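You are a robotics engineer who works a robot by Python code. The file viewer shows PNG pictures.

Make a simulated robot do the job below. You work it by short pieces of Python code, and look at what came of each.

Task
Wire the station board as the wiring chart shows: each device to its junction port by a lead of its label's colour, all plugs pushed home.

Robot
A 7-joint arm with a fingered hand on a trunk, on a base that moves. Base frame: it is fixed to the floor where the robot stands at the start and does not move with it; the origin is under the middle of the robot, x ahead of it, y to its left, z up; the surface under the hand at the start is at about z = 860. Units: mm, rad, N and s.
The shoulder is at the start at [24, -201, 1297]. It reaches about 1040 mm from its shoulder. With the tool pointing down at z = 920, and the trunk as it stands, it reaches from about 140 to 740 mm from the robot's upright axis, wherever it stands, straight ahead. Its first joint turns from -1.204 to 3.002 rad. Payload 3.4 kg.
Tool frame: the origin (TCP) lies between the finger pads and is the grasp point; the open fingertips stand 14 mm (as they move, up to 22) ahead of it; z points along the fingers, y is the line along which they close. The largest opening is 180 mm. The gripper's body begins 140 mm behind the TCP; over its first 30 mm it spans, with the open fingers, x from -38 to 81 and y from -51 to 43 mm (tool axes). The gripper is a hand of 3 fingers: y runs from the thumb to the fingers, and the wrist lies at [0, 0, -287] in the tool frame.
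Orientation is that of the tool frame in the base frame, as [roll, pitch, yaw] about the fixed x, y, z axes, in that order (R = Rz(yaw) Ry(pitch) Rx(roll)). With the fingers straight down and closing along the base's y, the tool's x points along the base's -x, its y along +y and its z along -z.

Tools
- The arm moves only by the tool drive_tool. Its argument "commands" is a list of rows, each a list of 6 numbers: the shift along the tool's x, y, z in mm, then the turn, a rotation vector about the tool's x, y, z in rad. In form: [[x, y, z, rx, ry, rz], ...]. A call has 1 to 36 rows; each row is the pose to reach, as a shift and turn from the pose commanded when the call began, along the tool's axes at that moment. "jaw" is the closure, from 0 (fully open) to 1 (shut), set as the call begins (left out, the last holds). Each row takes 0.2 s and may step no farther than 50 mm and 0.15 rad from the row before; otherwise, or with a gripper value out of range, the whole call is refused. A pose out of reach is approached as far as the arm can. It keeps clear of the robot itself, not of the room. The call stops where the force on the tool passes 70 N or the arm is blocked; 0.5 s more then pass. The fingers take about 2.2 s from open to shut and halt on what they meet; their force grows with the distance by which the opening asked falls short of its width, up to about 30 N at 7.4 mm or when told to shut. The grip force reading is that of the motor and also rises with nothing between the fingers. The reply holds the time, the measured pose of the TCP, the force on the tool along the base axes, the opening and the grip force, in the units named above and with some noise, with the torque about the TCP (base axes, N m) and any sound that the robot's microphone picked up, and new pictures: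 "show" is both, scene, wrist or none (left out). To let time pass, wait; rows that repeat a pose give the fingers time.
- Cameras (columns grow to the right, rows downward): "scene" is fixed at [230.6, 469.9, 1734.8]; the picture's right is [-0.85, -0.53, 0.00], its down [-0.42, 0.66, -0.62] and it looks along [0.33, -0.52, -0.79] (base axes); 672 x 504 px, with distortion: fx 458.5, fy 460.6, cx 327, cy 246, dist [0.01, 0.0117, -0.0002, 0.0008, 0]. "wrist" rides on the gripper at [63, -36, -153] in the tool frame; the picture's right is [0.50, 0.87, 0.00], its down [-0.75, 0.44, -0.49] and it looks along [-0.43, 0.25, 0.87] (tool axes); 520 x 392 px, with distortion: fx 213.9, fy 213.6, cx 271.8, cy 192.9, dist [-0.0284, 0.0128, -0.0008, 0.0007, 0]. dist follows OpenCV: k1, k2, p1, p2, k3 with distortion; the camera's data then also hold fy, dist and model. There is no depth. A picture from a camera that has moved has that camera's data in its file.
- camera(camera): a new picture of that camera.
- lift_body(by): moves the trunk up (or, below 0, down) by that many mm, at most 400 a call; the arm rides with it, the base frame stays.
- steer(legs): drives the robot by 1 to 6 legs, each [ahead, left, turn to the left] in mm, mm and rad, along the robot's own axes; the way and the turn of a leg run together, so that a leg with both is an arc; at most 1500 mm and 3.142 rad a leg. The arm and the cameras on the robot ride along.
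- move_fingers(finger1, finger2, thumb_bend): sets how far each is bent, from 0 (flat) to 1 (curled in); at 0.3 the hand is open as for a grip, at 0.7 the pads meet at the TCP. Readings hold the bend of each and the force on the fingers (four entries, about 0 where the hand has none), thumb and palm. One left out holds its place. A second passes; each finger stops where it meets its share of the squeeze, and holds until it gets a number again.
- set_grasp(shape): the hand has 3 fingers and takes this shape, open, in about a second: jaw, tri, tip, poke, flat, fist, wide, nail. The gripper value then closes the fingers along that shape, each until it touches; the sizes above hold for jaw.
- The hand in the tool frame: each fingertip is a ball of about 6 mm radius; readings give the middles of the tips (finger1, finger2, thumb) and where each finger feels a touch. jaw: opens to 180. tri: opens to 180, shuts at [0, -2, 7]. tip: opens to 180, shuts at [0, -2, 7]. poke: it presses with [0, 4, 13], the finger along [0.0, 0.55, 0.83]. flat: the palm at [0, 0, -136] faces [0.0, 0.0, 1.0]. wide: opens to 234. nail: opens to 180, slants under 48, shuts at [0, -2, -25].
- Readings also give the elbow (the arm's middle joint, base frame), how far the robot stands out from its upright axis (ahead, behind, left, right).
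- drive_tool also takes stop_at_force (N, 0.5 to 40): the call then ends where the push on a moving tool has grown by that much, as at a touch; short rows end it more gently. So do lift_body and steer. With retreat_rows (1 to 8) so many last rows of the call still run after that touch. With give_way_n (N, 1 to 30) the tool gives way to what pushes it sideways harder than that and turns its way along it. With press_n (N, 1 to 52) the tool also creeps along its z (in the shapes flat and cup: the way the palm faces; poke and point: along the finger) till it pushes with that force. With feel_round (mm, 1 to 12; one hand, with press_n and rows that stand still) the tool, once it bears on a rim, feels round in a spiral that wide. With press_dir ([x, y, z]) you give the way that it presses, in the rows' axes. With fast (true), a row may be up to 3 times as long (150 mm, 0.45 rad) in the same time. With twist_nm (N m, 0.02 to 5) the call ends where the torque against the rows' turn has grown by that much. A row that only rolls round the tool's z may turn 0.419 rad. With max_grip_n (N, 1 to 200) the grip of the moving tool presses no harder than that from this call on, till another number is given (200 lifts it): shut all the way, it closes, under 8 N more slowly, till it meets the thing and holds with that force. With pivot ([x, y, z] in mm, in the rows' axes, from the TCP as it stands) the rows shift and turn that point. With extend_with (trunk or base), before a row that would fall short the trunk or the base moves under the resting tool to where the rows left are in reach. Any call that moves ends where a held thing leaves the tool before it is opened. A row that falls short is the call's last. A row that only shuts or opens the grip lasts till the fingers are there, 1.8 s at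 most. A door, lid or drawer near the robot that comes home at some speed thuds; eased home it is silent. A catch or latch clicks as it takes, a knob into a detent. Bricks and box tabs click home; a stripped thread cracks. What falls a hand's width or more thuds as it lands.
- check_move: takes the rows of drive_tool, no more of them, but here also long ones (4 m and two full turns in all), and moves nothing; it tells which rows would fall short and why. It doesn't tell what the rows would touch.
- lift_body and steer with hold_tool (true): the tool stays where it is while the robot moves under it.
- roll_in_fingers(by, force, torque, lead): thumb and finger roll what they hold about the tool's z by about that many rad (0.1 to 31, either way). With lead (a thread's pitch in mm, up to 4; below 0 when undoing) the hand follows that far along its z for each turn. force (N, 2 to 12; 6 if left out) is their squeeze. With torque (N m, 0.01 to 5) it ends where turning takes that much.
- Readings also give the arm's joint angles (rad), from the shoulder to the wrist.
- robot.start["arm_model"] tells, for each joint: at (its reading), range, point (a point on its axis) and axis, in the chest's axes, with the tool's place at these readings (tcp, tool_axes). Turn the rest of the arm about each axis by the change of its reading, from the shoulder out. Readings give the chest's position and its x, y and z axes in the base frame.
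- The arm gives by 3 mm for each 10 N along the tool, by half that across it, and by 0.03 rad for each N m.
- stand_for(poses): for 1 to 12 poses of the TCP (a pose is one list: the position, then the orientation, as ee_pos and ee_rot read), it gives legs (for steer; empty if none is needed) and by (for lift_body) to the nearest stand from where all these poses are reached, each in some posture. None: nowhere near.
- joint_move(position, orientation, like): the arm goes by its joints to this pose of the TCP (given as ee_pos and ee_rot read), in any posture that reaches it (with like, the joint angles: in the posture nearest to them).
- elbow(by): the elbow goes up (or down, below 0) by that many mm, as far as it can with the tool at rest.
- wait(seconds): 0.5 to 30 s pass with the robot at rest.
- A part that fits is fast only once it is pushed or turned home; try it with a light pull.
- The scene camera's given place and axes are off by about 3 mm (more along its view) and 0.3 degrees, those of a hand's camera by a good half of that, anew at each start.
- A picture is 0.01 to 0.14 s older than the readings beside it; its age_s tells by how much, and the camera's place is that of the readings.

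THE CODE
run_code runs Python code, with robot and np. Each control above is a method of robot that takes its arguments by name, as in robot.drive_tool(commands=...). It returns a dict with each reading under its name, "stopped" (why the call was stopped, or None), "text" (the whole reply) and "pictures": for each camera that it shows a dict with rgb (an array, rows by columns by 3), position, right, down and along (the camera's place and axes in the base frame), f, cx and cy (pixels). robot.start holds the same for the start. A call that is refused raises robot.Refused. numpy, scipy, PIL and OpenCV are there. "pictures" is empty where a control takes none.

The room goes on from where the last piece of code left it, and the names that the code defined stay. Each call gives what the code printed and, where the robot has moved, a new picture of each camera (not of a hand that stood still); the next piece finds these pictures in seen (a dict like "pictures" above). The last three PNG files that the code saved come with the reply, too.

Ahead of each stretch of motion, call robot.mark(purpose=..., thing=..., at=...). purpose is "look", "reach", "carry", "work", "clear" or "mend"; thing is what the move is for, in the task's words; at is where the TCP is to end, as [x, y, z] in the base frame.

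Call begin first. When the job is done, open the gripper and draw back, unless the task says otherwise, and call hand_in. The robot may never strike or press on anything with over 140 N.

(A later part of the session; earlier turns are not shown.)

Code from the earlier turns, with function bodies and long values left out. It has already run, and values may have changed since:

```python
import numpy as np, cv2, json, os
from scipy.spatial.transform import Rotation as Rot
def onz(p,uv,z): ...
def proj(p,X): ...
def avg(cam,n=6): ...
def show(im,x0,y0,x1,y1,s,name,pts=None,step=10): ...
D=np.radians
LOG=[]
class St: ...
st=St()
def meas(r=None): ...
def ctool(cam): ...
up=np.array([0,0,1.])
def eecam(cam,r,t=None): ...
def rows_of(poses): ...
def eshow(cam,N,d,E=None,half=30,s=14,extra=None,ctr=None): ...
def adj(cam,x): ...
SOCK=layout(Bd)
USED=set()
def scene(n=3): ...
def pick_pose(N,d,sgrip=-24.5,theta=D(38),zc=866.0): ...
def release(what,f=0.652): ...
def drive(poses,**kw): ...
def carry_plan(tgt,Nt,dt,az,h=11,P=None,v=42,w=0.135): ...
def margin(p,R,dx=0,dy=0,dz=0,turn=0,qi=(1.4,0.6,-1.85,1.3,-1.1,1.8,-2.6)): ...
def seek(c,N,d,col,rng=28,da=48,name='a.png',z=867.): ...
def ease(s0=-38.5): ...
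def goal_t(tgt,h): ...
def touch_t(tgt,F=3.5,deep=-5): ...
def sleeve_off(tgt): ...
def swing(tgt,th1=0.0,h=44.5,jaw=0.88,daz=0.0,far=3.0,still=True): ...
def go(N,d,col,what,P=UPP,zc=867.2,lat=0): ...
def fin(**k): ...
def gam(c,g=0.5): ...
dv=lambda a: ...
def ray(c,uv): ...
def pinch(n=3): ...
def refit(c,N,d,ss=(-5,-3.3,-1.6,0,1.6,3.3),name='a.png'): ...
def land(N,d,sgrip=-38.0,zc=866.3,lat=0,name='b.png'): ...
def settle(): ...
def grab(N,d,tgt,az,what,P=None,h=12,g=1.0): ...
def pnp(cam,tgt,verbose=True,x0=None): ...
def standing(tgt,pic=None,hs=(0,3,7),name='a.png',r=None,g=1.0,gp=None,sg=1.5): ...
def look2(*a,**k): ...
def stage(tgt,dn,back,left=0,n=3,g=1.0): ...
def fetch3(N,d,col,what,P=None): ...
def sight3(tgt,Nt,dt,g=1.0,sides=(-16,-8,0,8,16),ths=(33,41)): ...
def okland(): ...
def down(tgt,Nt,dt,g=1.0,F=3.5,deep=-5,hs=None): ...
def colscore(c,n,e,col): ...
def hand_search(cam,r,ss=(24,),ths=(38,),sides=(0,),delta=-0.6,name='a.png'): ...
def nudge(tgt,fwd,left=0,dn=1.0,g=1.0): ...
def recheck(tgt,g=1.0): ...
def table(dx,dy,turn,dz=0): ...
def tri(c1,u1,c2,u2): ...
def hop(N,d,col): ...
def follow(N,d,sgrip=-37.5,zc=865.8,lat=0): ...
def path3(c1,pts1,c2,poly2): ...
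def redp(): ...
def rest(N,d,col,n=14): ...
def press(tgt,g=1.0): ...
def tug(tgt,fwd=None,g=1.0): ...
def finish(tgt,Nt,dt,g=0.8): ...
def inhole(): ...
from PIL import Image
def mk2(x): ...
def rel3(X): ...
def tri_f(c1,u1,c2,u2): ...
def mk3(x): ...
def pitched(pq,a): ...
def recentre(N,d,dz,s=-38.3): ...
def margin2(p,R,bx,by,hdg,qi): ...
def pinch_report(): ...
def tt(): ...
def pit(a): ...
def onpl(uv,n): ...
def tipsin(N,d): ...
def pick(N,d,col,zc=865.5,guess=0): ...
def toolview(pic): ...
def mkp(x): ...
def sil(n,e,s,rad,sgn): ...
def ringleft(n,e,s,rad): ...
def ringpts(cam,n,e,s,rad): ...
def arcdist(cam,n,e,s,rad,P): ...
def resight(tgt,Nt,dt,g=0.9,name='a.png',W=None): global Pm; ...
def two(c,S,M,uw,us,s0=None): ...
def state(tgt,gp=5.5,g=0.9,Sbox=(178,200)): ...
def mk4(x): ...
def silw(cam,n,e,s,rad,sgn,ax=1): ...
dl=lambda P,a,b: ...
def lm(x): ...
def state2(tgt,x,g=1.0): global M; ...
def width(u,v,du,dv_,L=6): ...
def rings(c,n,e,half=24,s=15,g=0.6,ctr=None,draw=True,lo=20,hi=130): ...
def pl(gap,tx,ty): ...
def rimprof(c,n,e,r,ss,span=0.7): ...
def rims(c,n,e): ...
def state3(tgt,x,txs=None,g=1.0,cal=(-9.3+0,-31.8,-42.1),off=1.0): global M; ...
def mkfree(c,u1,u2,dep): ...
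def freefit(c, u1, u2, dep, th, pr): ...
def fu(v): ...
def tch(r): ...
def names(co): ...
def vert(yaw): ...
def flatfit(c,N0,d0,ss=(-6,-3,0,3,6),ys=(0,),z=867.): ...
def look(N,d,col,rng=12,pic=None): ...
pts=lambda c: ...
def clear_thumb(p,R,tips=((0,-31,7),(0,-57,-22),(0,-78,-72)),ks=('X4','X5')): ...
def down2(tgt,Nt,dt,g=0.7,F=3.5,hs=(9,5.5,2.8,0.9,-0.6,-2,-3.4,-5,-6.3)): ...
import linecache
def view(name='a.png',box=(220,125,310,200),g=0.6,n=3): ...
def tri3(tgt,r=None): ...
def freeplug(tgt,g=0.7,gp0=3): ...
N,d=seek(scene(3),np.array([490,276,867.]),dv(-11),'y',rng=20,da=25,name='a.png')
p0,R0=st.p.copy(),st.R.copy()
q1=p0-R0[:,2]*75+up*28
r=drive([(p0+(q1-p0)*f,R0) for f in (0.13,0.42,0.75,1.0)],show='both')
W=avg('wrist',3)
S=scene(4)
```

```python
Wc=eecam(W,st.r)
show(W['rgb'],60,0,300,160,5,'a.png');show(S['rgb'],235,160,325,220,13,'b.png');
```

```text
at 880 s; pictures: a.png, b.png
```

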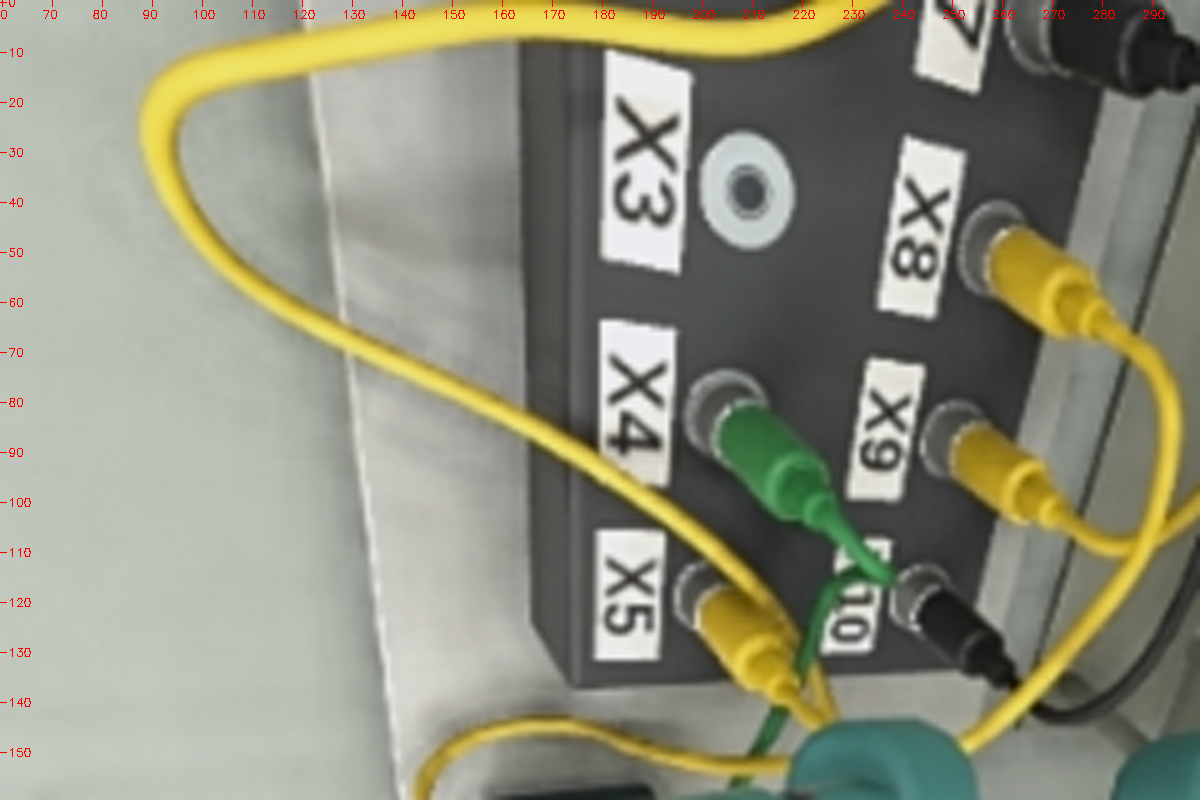

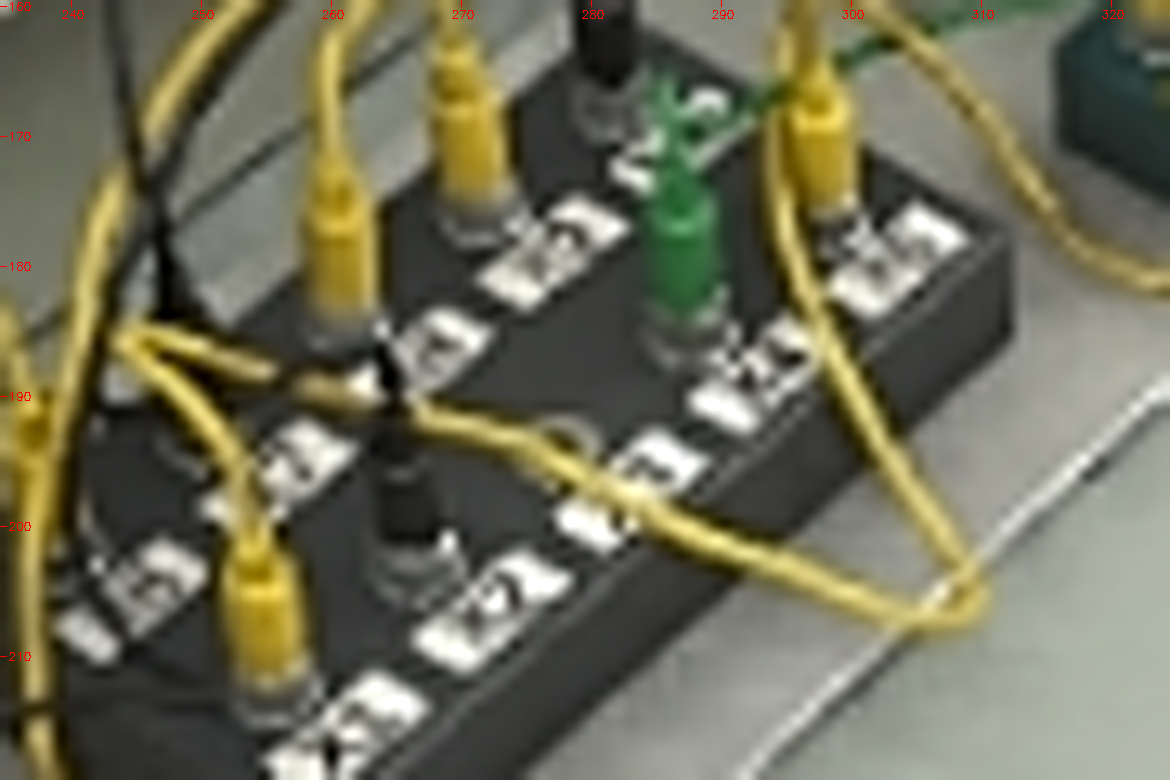

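```python
sp=[(246,185.5),(254,188),(262,190.5),(272,193),(280,197),(290,201.5),(300,205.5),(307,207),(309.5,205.5),(306,199.5),(301,191),(297,183),(294.5,175),(294.5,167)]
path3(Wc,[(228,1),(210,6.5),(190,4.5),(165,3),(140,8),(115,12),(97,16),(91,25),(97,44),(115,60),(140,73),(170,88),(200,108),(215,123)],S,sp)
print(SOCK['X3'],SOCK['X2'],SOCK['X4'])
```

```text
(228, 1) (array([ 781., -132.,  928.]), 0.3) [269. 192.]
(210, 6.5) (array([ 768., -138.,  923.]), 0.5) [274. 194.]
(190, 4.5) (array([ 754., -139.,  920.]), 0.2) [279. 197.]
(165, 3) (array([ 737., -141.,  917.]), 0.5) [286. 200.]
(140, 8) (array([ 721., -147.,  911.]), 0.1) [292. 202.]
(115, 12) (array([ 696., -138.,  997.]), 0.1) [297. 183.]
(97, 16) (array([ 695., -156.,  901.]), 0.1) [304. 207.]
(91, 25) (array([ 689., -155.,  936.]), 0.0) [305. 198.]
(97, 44) (array([ 690., -173.,  902.]), 0.1) [309. 203.]
(115, 60) (array([ 700., -190.,  877.]), 0.8) [310. 204.]
(140, 73) (array([ 719., -203.,  869.]), 0.0) [307. 200.]
(170, 88) (array([ 743., -215.,  877.]), 0.1) [301. 192.]
(200, 108) (array([ 776., -241.,  875.]), 0.0) [297. 182.]
(215, 123) (array([ 821., -295.,  820.]), 0.2) [295. 179.]
[ 777.77 -159.5   898.91] [ 781.98 -119.67  898.91] [ 773.57 -199.33  898.91]
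at 880 s; pictures: none, as the robot has not moved
```

```python
N,d=fetch3(N,d,'y','yellow plug for X3',P=lambda p,pre:[p+[-100,55,45],pre+[50,-30,150]])
print(N,d,st.r['fingertips'],st.r['bend'])
```

```text
hover 883.8 None [543.4, 274.8, 898.1] [0.9, 0.2, 0.8] q [1.225, 0.052, -1.614, 0.862, -1.045, 1.782, -2.124]
plug [484.5 273.3 867. ] yaw -8.4 match 35 rms 0.35 n=84 moved [-3.5 -3.7]
plug [489.2 273.8 867. ] yaw -10.4 score 83 rms 0.37 n=109 moved [4.7 0.5] others [('77', 0.4), ('75', 0.9), ('58', 4.0), ('43', 5.6), ('32', 8.5)]
[489.16 273.79 867.  ] [-0.98  0.18  0.  ] [[12.3, 6.8, 6.7], [-14.2, 8.0, 6.8], [-0.4, -22.3, 7.6]] [0.66, 0.66, 0.63]
at 884 s; pictures: scene, wrist, a.png
```

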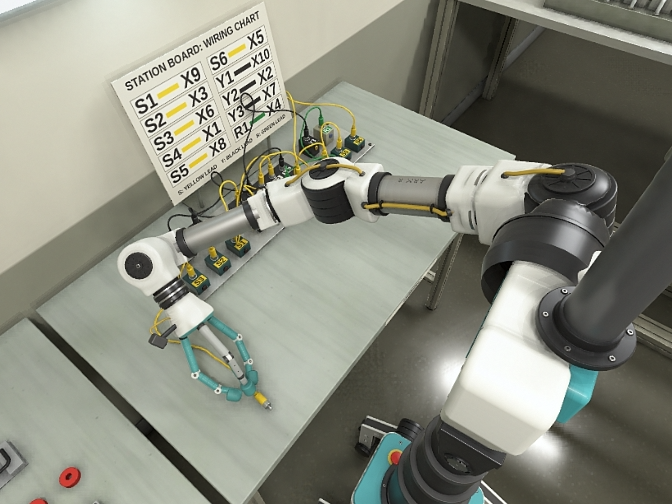

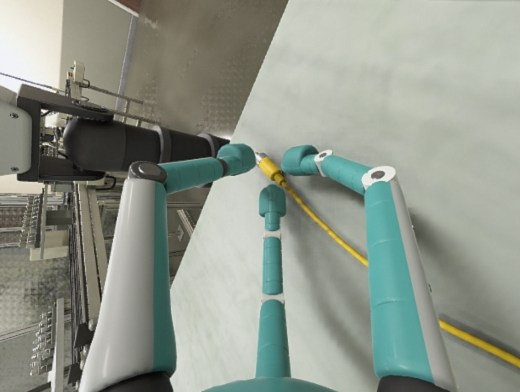

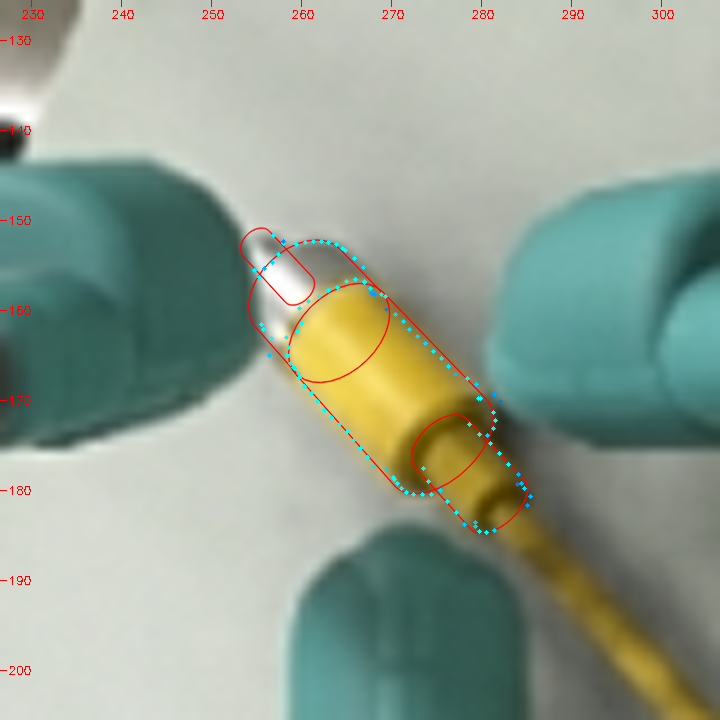

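```python
N,d,ok=pick(N,d,'y',zc=865.6);print(N,d,ok);tch(st.r);view('a.png',(225,125,315,205),g=0.9)
```

```text
plug [484.8 273.2 867. ] yaw -8.2 match 37 rms 0.31 n=89 moved [-4.3 -0.6]
plug [489.2 273.8 867. ] yaw -10.4 score 84 rms 0.36 n=109 moved [4.3 0.6] others [('81', 0.2), ('60', 3.3), ('44', 5.6)]
plug [487.9 272.9 867. ] yaw -8.6 match 35 rms 0.38 n=102 moved [-1.3 -0.9]
plug [489.2 273.8 867. ] yaw -10.4 score 86 rms 0.34 n=109 moved [1.3 0.9] others [('82', 0.1), ('77', 0.9), ('53', -2.9)]
at rest
landed 885.2
plug [481.5 274.5 867. ] yaw -10.9 match 34 rms 0.39 n=68 moved [-7.7  0.7]
plug [487.6 273.  867. ] yaw -10.1 score 64 rms 0.35 n=89 moved [ 6.1 -1.5] others [('42', 2.7), ('30', 8.4), ('28', 7.5)]
   tips [[-41.1, 12.3, -0.7], [-39.7, -13.8, -0.0]] F 3.0 [1.7, 1.9]
   886.7 [0.69, 0.69, 0.63] [0.2, 0.2] [[7.4, 3.8, 7.6], [-8.9, 3.7, 6.7]] None z [869.1 869.8] Fz 1.91
   888.1 [0.7, 0.69, 0.63] [1.6, 1.3] [[5.2, 3.9, 7.1], [-8.9, 3.7, 6.7]] [[1.4, 1.9, 9.5], [-5.1, 1.5, 11.0], None] z [869.4 869.9] Fz 0.25
hw 7.1 ok False
[487.55 272.95 867.  ] [-0.98  0.18  0.  ] False
    f1 [ 5.2  7.4 -3.3] dir [-3.8 -0.2 -3.1] 1.6
    f2 [-8.9  7.  -3.1] dir [ 3.8  0.8 -4.8] 1.3
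    th [ -0.4 -13.3 -19.5] dir None 0.1
at 888 s; pictures: scene, wrist, a.png
```

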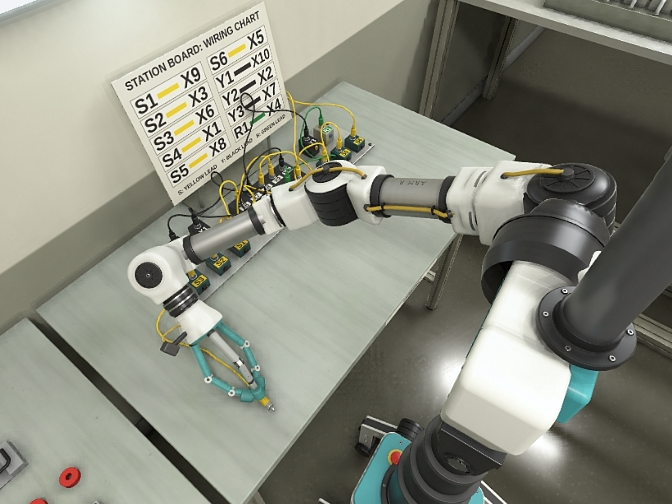

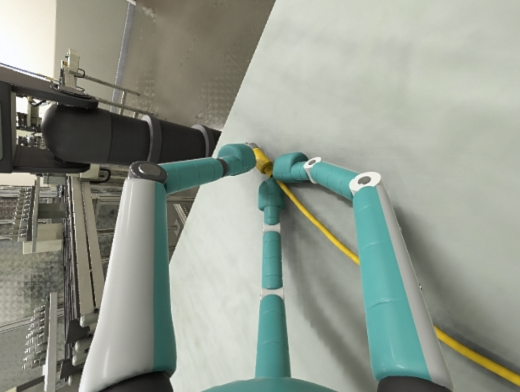

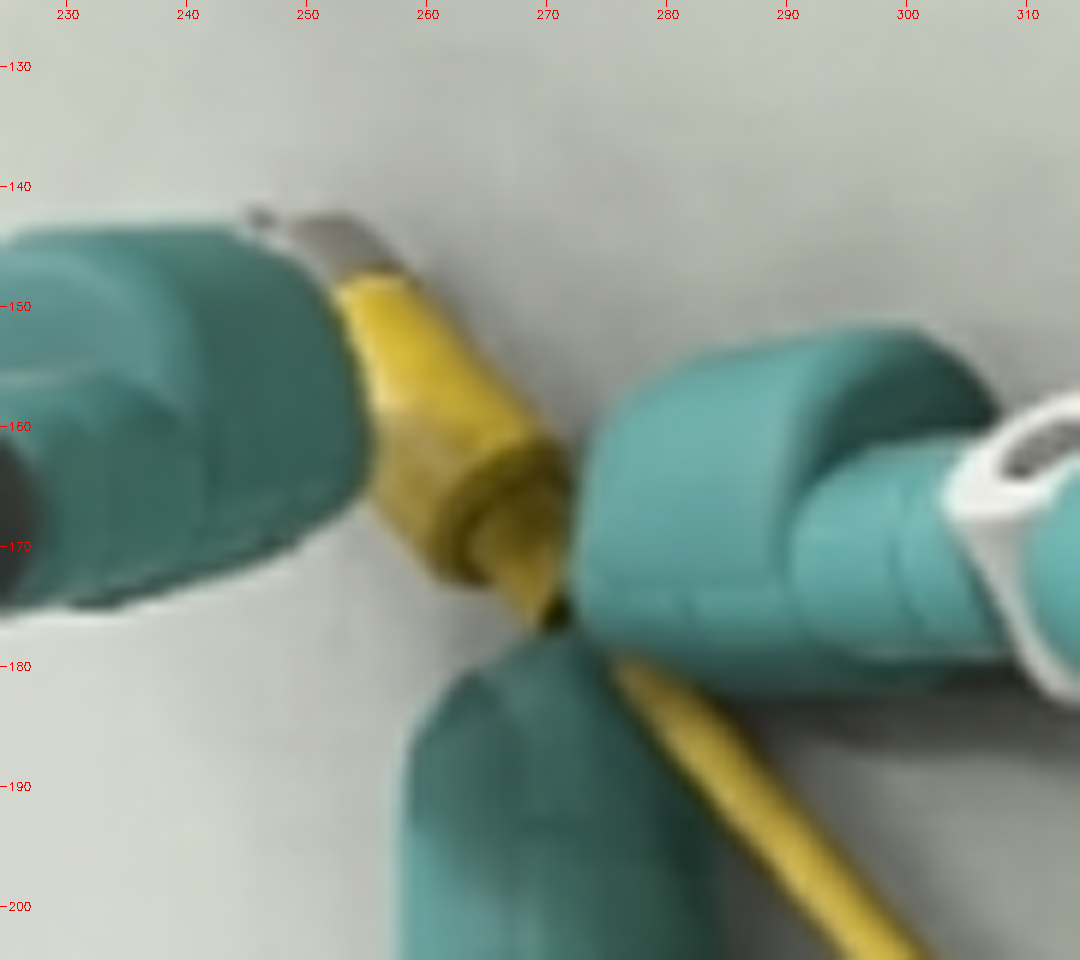

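```python
robot.mark(purpose='mend',thing='pinch the yellow plug again',at=[float(v) for v in st.p+d*5])
n1,e1=look(N+d*3,d,'y',rng=6);print(tipsin(n1,e1))
r=fin(finger1=0.664,finger2=0.664)
W=avg('wrist',3);n1,e1=look(n1,e1,'y',rng=6,pic=W);T=tipsin(n1,e1);print(T,st.p,meas()[0])
Image.fromarray(eshow(st.cam,n1,e1,None,half=30,s=14)).save('a.png')
n2,e2=seek(scene(3),n1,e1,'y',rng=8,da=10,name='b.png')
```

```text
plug [478.4 273.4 867. ] yaw -10.6 match 26 rms 0.32 n=55 moved [-6.2 -0.1]
plug [481.4 272.5 867. ] yaw -9.9 score 46 rms 0.34 n=65 moved [ 3.  -0.8] others [('44', -0.0), ('43', 0.6), ('32', 3.5)]
   tips [[-46.1, 7.9, 2.4], [-46.3, -6.2, 2.9]] F 0.7 [1.6, 1.3]
[-46.19   0.88   2.64]
   889.5 [0.66, 0.66, 0.63] [3.1, 1.6] [[13.6, 7.5, 7.1], [-13.6, 7.6, 8.3]] [[9.4, 10.6, 14.2], [-11.3, 9.4, 15.0], None] z [867.7 866.9] Fz 1.93
plug [481.6 271.1 867. ] yaw -10.6 match 29 rms 0.30 n=81 moved [ 0.2 -1.4]
plug [481.7 271.1 867. ] yaw -10.6 score 56 rms 0.30 n=80 moved [0.1 0. ] others [('55', 0.2), ('51', 0.4), ('31', -4.1)]
   tips [[-46.0, 18.5, 0.7], [-45.3, -8.7, -0.1]] F 3.6 [3.1, 1.6]
[-45.63   4.91   0.3 ] [528.75 266.53 875.73] [528.8 267.3 878. ]
plug [483.4 273.6 867. ] yaw -10.1 match 19 rms 0.30 n=93 moved [1.7 2.5]
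at 890 s; pictures: scene, wrist, a.png, b.png
```

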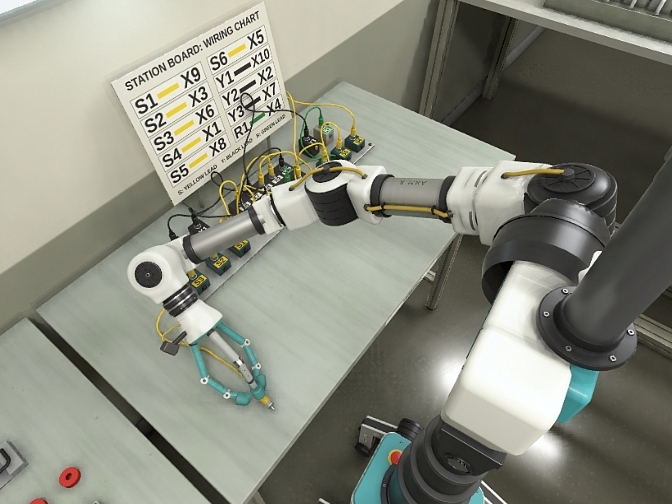

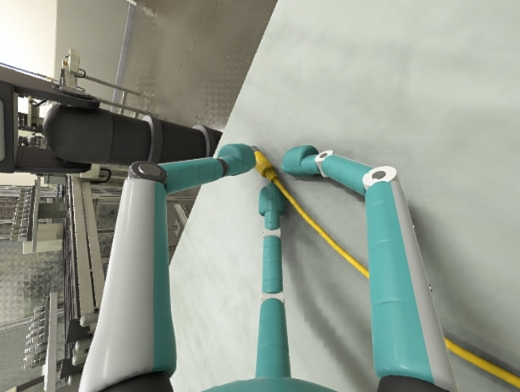

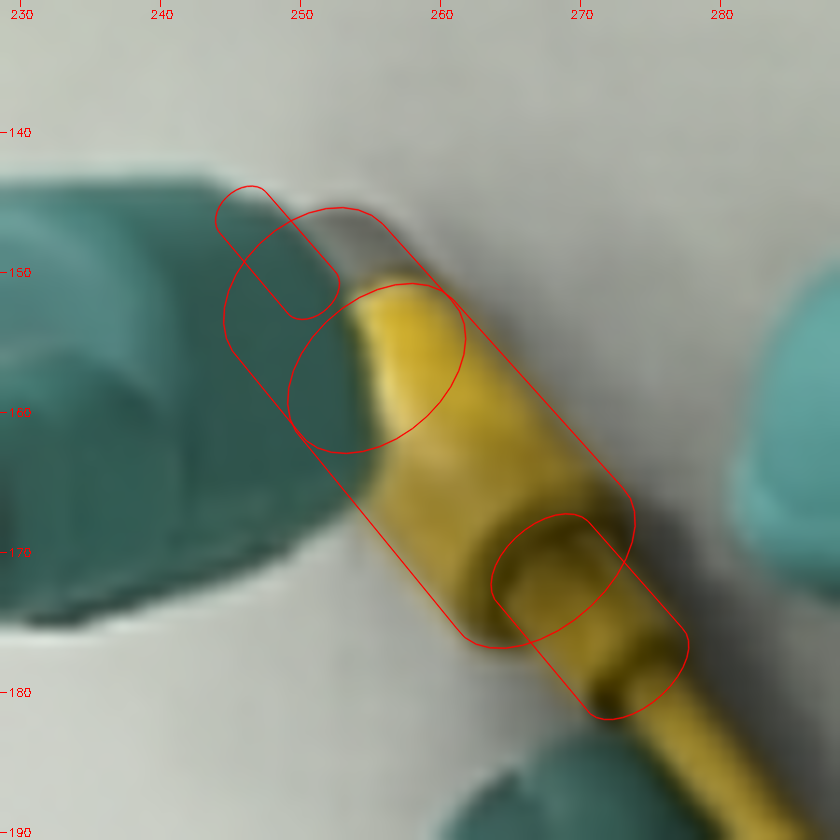

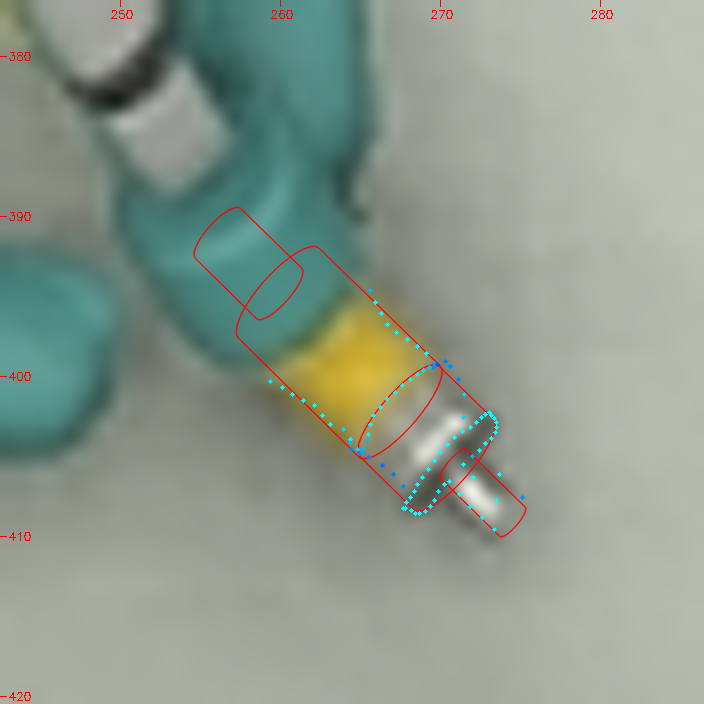

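```python
N,d=n1,e1
sh=d*(-37.4-T[0])-np.cross(d,up)*T[1]*0.8;p0,R0=st.p.copy(),st.R.copy()
r=drive([(p0+sh*0.25+up*5,R0),(p0+sh*0.9+up*5,R0),(p0+sh+up*1.5,R0),(p0+sh+up*0.2,R0)],show='wrist',max_grip_n=10);print(r['time'],r['ee_pos'])
W=avg('wrist',3);N,d=look(N,d,'y',rng=6,pic=W);T=tipsin(N,d);print(T)
Image.fromarray(eshow(st.cam,N,d,None,half=30,s=14)).save('a.png')
```

```text
890.6 [523.8, 266.1, 880.6]
plug [477.6 270.3 867. ] yaw -9.0 match 34 rms 0.33 n=73 moved [-4.1 -0.8]
plug [481.6 270.6 867. ] yaw -10.8 score 71 rms 0.33 n=96 moved [4.  0.3] others [('69', 0.2), ('48', 3.6), ('41', 4.4)]
   tips [[-40.8, 18.3, 3.9], [-41.0, -8.7, 3.5]] F 0.6 [0.0, 0.1]
[-40.92   4.76   3.68]
at 891 s; pictures: scene, wrist, a.png
```

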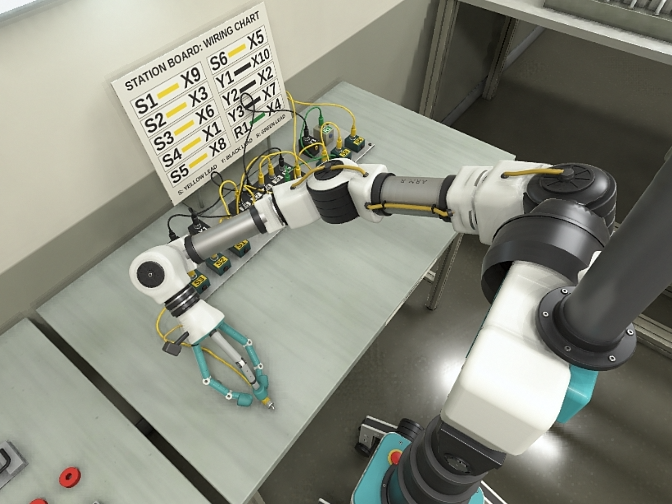

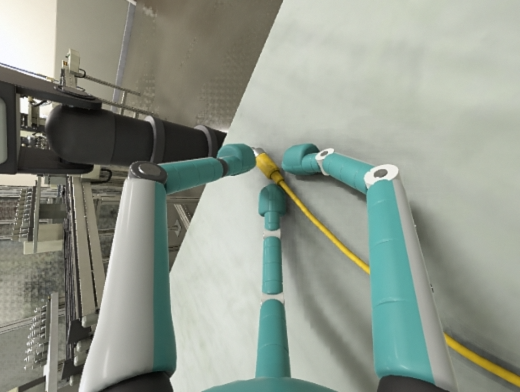

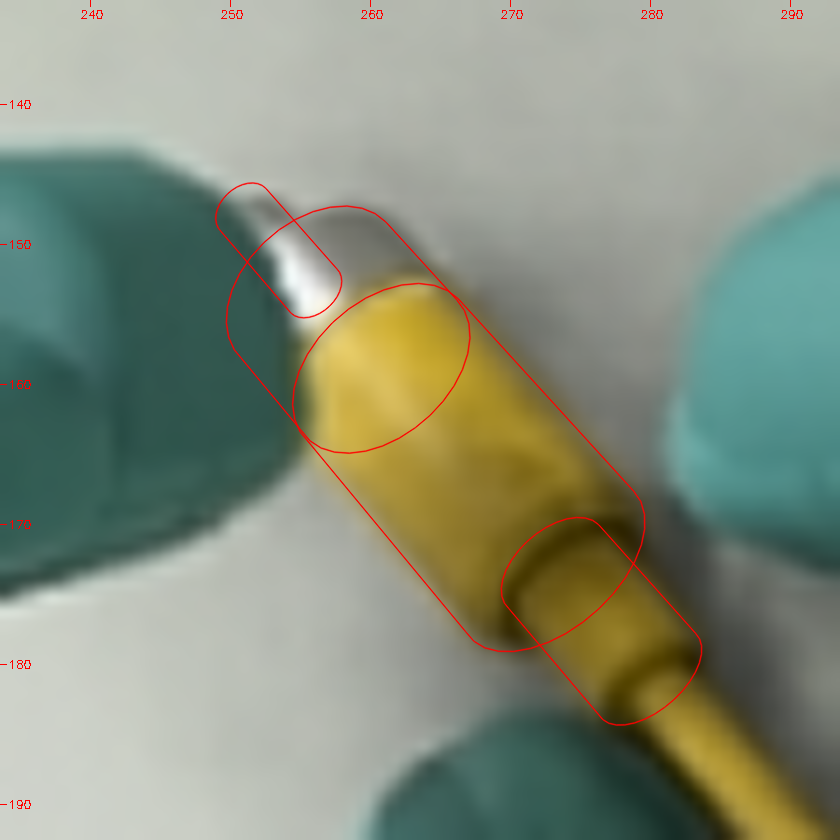

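```python
print(r['text']);print(st.p,Rot.from_matrix(st.R).as_euler('xyz'))
rr=robot.camera(camera='wrist');print({k:v for k,v in rr.items() if k!='pictures'})
print(ctool(rr['pictures']['wrist'])[0])
for L in LOG[-6:]: print(L['time'],L['ee_pos'],L['ee_rot'],L['force'],L['joint angles'],L['chest position'],L['robot x, y, heading'])
```

```text
time: 890.6
ee_pos: [523.8, 266.1, 880.6]
ee_rot: [-2.24, 0.002, 1.392]
force: [0.1, 0.6, 0.6]
moment: [-0.01, 0.0, -0.02]
opening: 17.9
grip_force: 0.0
shape: fingers
bend: [0.66, 0.66, 0.63]
finger forces: [0.0, 0.1, 0.0, 0.0, 0.0, 0.1]
fingertips: [[14.8, 6.8, 7.0], [-12.2, 7.1, 7.4], [-0.4, -22.3, 7.6]]
joint angles: [1.199, 0.084, -1.625, 0.93, -1.075, 1.754, -2.122]
elbow: [535.5, -54.8, 1128.6]
joints allow a turn about the tool's z of: [5.411, -0.873]
trunk travel left (down, up): [-384.0, 158.0]
robot x, y, heading: [156.4, 149.3, -0.015]
stands out: [680.0, 281.0, 266.0, 278.0]
chest position: [165.5, 149.4, 1277.3]
chest axes: [[0.9997, -0.0103, -0.0238], [0.0103, 0.9999, 0.0017], [0.0238, -0.002, 0.9997]]
stopped in row 4: the held thing left the tool; the commanded pose is now the measured one
[523.8 266.1 880.6] [-2.24  0.    1.39]
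{'stopped': None, 'text': 'taken', 'taken': ''}
[522.85 266.34 880.04]
883.8 [543.4, 274.8, 898.1] [-2.23, 0.001, 1.369] [0.9, 0.2, 0.8] [1.225, 0.052, -1.614, 0.862, -1.045, 1.782, -2.124] [165.1, 148.7, 1278.3] [156.4, 149.3, -0.015]
885.2 [529.0, 265.5, 875.8] [-2.237, 0.001, 1.392] [-0.8, 1.2, 3.0] [1.199, 0.068, -1.63, 0.892, -1.075, 1.761, -2.145] [164.6, 148.5, 1278.4] [156.4, 149.3, -0.015]
886.7 [530.4, 266.7, 876.8] [-2.241, 0.002, 1.394] [0.1, -0.6, 0.0] [1.199, 0.068, -1.63, 0.892, -1.075, 1.759, -2.145] [164.9, 148.6, 1278.3] [156.4, 149.3, -0.015]
888.1 [530.4, 266.8, 876.9] [-2.241, 0.002, 1.394] [0.4, 0.7, 0.7] [1.199, 0.068, -1.63, 0.892, -1.075, 1.759, -2.145] [164.9, 148.6, 1278.3] [156.4, 149.3, -0.015]
889.5 [528.8, 267.3, 878.0] [-2.239, -0.001, 1.394] [1.3, 0.7, 3.6] [1.199, 0.068, -1.628, 0.89, -1.073, 1.763, -2.145] [165.1, 149.2, 1277.4] [156.5, 149.3, -0.015]
890.6 [523.8, 266.1, 880.6] [-2.24, 0.002, 1.392] [0.1, 0.6, 0.6] [1.199, 0.084, -1.625, 0.93, -1.075, 1.754, -2.122] [165.5, 149.4, 1277.3] [156.4, 149.3, -0.015]
at 891 s; pictures: none, as the robot has not moved
```

```python
p0,R0=st.p.copy(),st.R.copy();pp,Rp=pick_pose(N,d,sgrip=-37.0,zc=865.6);print(pp,p0,Rot.from_matrix(R0.T@Rp).as_rotvec())
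sh=d*(-37.3-T[0])-np.cross(d,up)*T[1]*0.85;q1=p0+sh;q1[2]=875.8;print(q1)
r=drive([(q1+up*3.5,Rp),(q1+up*1.0,Rp),(q1,Rp)],show='wrist');print(r['time'],r['stopped'],r['ee_pos'])
W=avg('wrist',3);N,d=look(N,d,'y',rng=6,pic=W);T=tipsin(N,d);print(T)
Image.fromarray(eshow(st.cam,N,d,None,half=30,s=14)).save('a.png')
```

```text
[519.54 263.36 875.73] [523.8 266.1 880.6] [0.01 0.01 0.  ]
[519.48 262.81 875.8 ]
891.8 None [521.7, 262.1, 876.4]
plug [482.8 268.1 867. ] yaw -6.4 match 35 rms 0.40 n=80 moved [ 1.1 -2.5]
plug [485.  268.9 867. ] yaw -8.3 score 68 rms 0.33 n=90 moved [2.3 0.8] others [('63', -0.1), ('62', 0.4), ('43', 2.7)]
   tips [[-35.0, 11.8, -0.8], [-35.4, -13.6, -0.7]] F 4.4 [1.3, 2.3]
[-35.21  -0.92  -0.78]
at 892 s; pictures: scene, wrist, a.png
```

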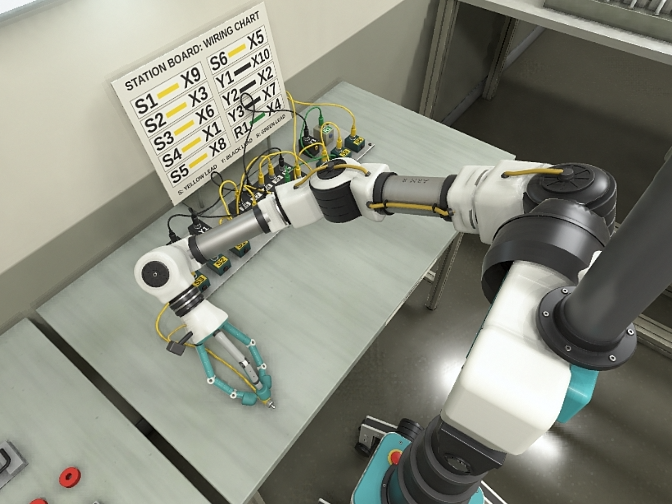

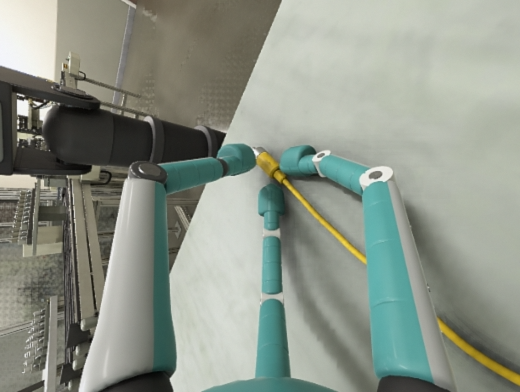

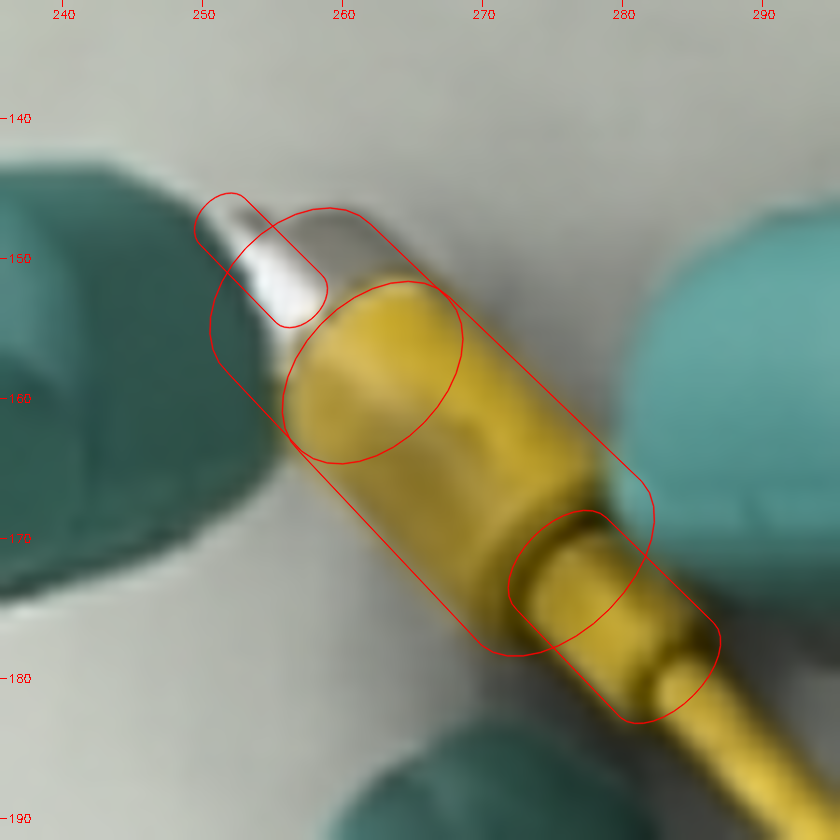

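```python
for fv in (0.696,0.705):
    r=fin(finger1=fv,finger2=fv)
    if min(r['finger forces'][:2])>3.6 and r['mean force'][2]<1.0:break
T=np.array(r['fingertips'][:2]);p,R=meas();print('hw',np.linalg.norm(T[0]-T[1])/2,(T@R.T+p)[:,2]);tch(r)
W=avg('wrist',3);n1,e1=look(N,d,'y',rng=6,pic=W);print(tipsin(n1,e1))
Image.fromarray(eshow(st.cam,n1,e1,None,half=30,s=14)).save('a.png')
```

```text
892.8 [0.69, 0.68, 0.63] [3.8, 4.1] [[8.0, 4.4, 8.5], [-8.7, 4.3, 8.3]] [[3.9, 4.0, 8.4], [-5.7, 4.6, 8.7], None] z [867.  867.2] Fz 3.17
   893.7 [0.69, 0.69, 0.63] [5.8, 5.8] [[8.0, 4.4, 8.5], [-8.0, 5.5, 8.2]] [[3.6, 3.2, 8.1], [-3.9, 4.2, 7.8], None] z [867.  866.3] Fz -0.02
hw 8.020286777915112 [866.97 866.32]
    f1 [ 8.   8.6 -4.2] dir [-4.4 -1.2 -0.4] 5.8
    f2 [-8.   9.3 -3.3] dir [ 4.1 -1.3 -0.5] 5.8
    th [ -0.4 -13.3 -19.5] dir None 0.1
plug [482.1 268.5 867. ] yaw -8.9 match 31 rms 0.35 n=69 moved [-2.9 -0.5]
plug [482.9 268.8 867. ] yaw -9.8 score 56 rms 0.30 n=65 moved [0.7 0.4] others [('55', 0.3), ('51', 0.7), ('41', -3.6)]
   tips [[-35.0, 8.2, -0.0], [-35.7, -7.8, -0.7]] F 0.0 [5.8, 5.8]
[-35.38   0.2   -0.36]
at 894 s; pictures: scene, wrist, a.png
```

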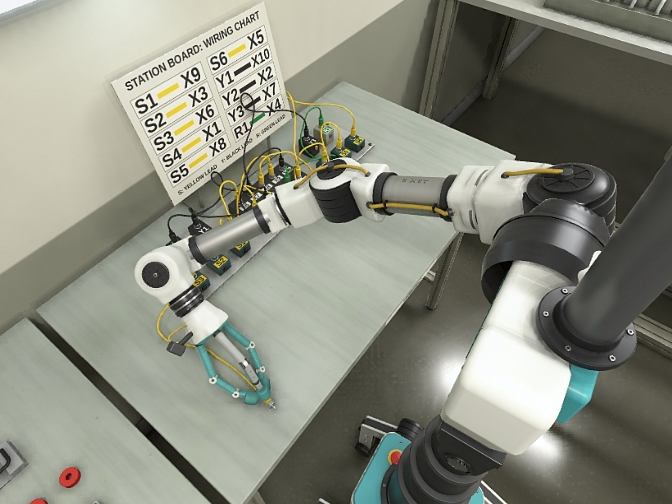

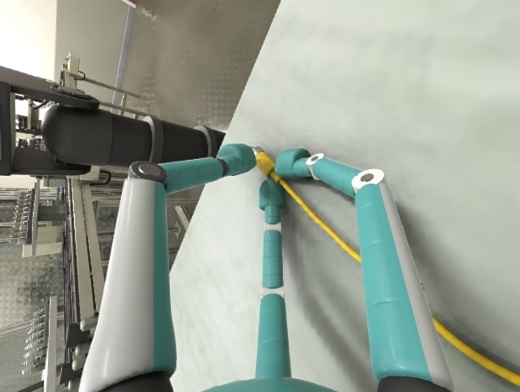

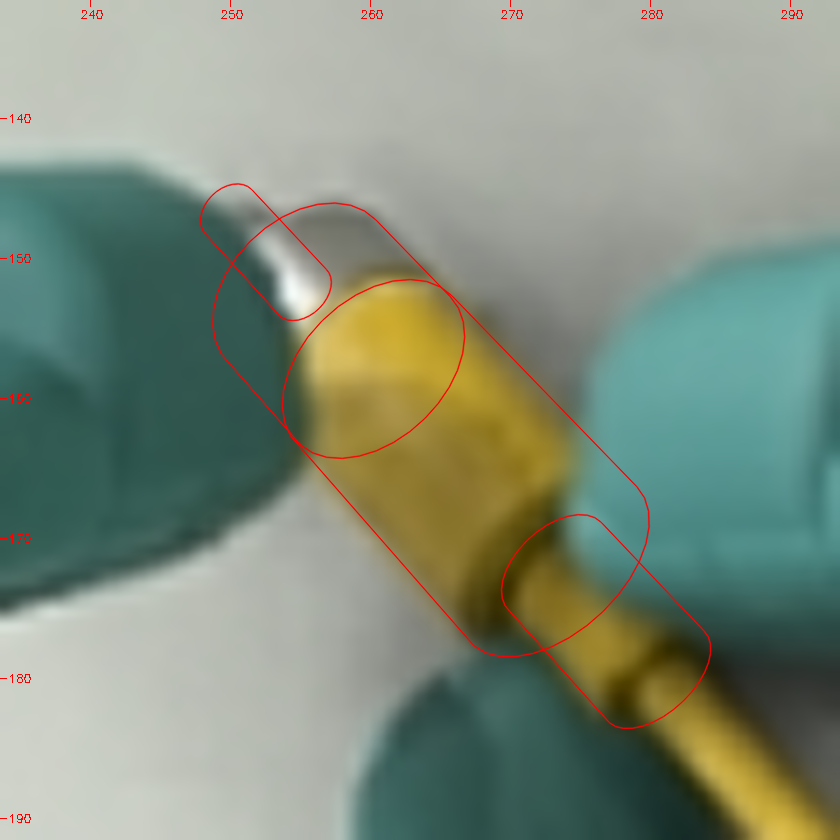

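```python
N,d=n1,e1
show(S['rgb'],150,215,250,330,9,'a.png')
cab=[(211,245),(205,241),(197,244),(188,255),(178,280),(168,300),(158,320),(158,333),(168,341),(200,349),(225,368),(250,389)]
zs=[940,950,950,940,905,875,862,862,862,862,862,866]
Q=np.array([onz(S,u,z) for u,z in zip(cab,zs)]).reshape(-1,3);print(Q.round(0),np.linalg.norm(np.diff(Q,axis=0),axis=1).sum())
ks=sorted([int(k[4:]) for k in linecache.cache if k.startswith('code') and k[4:].isdigit()])
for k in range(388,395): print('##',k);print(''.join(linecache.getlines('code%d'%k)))
```

```text
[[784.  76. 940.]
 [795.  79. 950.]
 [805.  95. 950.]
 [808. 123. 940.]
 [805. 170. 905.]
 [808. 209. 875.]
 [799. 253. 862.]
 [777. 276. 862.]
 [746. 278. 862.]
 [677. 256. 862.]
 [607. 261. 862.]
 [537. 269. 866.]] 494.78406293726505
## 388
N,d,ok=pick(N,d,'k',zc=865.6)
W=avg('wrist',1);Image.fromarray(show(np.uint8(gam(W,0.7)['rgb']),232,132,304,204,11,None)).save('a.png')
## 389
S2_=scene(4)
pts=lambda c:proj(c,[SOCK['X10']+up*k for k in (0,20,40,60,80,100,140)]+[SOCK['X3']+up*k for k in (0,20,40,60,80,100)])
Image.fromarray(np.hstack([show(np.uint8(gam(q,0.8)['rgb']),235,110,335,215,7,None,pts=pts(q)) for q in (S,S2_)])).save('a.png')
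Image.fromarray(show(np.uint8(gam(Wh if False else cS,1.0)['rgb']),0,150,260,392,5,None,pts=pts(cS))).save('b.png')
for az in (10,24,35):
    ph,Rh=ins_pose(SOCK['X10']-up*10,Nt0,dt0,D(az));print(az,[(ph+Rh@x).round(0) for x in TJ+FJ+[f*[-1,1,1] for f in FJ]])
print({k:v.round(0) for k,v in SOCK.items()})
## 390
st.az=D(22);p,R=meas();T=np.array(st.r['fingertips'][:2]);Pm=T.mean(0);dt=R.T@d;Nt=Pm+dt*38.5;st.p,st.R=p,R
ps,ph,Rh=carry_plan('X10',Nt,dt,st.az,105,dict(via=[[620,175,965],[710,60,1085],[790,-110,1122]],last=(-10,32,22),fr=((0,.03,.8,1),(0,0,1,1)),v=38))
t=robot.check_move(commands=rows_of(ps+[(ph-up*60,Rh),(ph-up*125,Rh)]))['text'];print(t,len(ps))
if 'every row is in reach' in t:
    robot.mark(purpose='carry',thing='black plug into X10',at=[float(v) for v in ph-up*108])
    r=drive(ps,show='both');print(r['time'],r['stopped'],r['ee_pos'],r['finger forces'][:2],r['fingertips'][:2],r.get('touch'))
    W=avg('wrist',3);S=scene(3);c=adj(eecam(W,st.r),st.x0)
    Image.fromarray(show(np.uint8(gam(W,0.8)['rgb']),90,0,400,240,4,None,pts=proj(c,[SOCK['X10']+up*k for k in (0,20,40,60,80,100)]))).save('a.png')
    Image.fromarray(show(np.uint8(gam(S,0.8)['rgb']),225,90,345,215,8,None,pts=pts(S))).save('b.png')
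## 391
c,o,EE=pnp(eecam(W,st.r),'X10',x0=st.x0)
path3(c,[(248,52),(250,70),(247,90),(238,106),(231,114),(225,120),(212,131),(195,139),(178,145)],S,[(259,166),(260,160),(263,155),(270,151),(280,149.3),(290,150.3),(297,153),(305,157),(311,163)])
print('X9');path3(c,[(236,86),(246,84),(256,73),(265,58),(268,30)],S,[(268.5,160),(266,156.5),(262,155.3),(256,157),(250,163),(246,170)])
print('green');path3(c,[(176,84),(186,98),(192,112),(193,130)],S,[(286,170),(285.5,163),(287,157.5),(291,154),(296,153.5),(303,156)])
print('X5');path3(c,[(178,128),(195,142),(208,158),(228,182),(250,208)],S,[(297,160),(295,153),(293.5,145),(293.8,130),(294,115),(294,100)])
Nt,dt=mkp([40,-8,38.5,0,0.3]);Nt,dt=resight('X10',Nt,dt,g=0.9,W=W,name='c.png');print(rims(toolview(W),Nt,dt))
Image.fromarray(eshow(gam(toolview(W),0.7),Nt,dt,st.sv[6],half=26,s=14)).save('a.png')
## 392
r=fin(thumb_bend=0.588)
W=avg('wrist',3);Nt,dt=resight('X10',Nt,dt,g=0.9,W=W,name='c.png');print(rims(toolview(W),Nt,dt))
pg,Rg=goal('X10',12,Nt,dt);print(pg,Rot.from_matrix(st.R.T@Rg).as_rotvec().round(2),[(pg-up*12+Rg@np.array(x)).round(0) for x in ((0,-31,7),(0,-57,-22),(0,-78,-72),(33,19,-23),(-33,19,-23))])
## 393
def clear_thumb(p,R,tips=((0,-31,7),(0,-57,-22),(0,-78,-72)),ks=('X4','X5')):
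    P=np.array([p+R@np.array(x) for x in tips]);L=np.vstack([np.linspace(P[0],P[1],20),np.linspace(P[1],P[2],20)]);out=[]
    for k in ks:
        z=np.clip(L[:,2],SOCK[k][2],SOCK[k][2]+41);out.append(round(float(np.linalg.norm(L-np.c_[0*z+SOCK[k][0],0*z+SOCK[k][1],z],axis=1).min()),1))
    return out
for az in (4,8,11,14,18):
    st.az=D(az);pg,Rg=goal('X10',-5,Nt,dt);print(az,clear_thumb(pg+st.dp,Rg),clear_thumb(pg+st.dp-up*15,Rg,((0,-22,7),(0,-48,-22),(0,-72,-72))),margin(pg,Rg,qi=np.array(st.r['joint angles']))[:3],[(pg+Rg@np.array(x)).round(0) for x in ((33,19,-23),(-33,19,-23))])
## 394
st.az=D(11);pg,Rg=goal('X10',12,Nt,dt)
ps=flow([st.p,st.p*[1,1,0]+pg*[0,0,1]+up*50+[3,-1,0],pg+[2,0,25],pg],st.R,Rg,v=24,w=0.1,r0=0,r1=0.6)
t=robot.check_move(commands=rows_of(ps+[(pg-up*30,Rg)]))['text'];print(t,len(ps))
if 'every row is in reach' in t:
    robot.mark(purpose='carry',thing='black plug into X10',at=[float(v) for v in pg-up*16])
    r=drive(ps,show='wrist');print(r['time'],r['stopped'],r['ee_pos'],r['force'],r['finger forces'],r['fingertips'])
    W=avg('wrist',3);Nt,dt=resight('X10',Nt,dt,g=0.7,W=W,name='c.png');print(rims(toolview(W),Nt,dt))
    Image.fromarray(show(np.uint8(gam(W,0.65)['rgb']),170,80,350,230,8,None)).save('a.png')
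at 894 s; pictures: a.png
```

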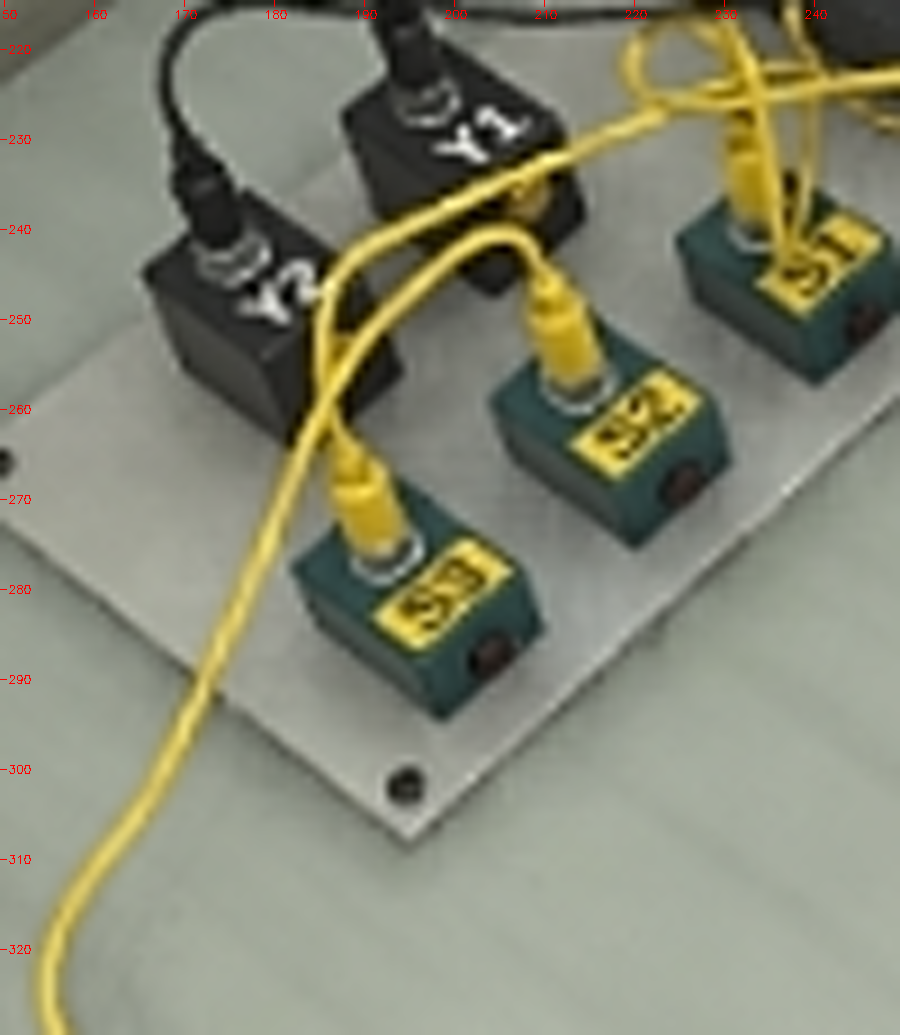

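```python
st.az=D(0);hd=np.array([-np.cos(st.az),np.sin(st.az),0]);lf=np.cross(up,-hd)
p,R=meas();T=np.array(st.r['fingertips'][:2]);Pm=T.mean(0);dt=R.T@d;Nt=Pm+dt*37.5;st.p,st.R=p,R
ps,ph,Rh=carry_plan('X3',Nt,dt,st.az,45,dict(via=[[548,232,955],[625,95,1062],[708,-85,1082]],last=(-16,6,30),fr=((0,.03,.8,1),(0,0,1,1)),v=36))
t=robot.check_move(commands=rows_of(ps+[(ph-up*40,Rh),(ph-up*68,Rh)]))['text'];print(t,len(ps),ph)
print(np.array([q[0]+q[1]@(Nt+dt*10) for q in ps]).round(0).tolist())
print(margin(ph-up*55,Rh,qi=np.array([1.5,1.0,-1.7,1.6,-2.1,0.95,-2.0])))
if 'every row is in reach' in t:
    robot.mark(purpose='carry',thing='yellow plug into X3',at=[float(v) for v in ph-up*48])
    r=drive(ps,show='both');print(r['time'],r['stopped'],r['ee_pos'],r['force'],r['finger forces'][:2],r['fingertips'][:2],r.get('touch'),r['joint angles'])
    W=avg('wrist',3);S=scene(3);c=adj(eecam(W,st.r),st.x0)
    Image.fromarray(show(W['rgb'],120,40,380,250,4,None,pts=proj(c,[SOCK['X3']+up*k for k in (0,20,40)]))).save('a.png')
    Image.fromarray(show(S['rgb'],150,110,350,330,5,None)).save('b.png')
```

```text
every row is in reach
fingertips at the last pose, as now bent (base frame): [[774.0, -151.0, 923.0], [774.0, -167.0, 923.0], [752.0, -159.0, 908.0]] 20 [ 767.22 -158.67  996.49]
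[[475.0, 267.0, 880.0], [486.0, 256.0, 907.0], [500.0, 241.0, 932.0], [515.0, 222.0, 954.0], [532.0, 198.0, 973.0], [551.0, 172.0, 988.0], [570.0, 143.0, 1001.0], [590.0, 113.0, 1012.0], [609.0, 83.0, 1022.0], [629.0, 51.0, 1031.0], [650.0, 19.0, 1037.0], [670.0, -14.0, 1040.0], [691.0, -48.0, 1039.0], [712.0, -80.0, 1032.0], [729.0, -110.0, 1020.0], [745.0, -136.0, 1001.0], [761.0, -153.0, 974.0], [771.0, -157.0, 956.0], [775.0, -159.0, 948.0], [776.0, -159.0, 945.0]]
(0.61, 4, 0.0, array([ 1.55,  1.22, -1.73,  1.91, -2.17,  0.91, -2.21]), array([ 341., -396., 1267.]))
898.1 None [764.9, -160.0, 995.3] [-0.9, 0.1, -0.3] [5.8, 5.9] [[8.0, 4.4, 8.5], [-8.0, 5.5, 8.2]] [[3.3, 4.2, 8.0], [-3.7, 5.1, 8.7], None] [1.522, 1.23, -1.545, 1.948, -2.089, 1.063, -2.279]
at 899 s; pictures: scene, wrist, a.png, b.png
```

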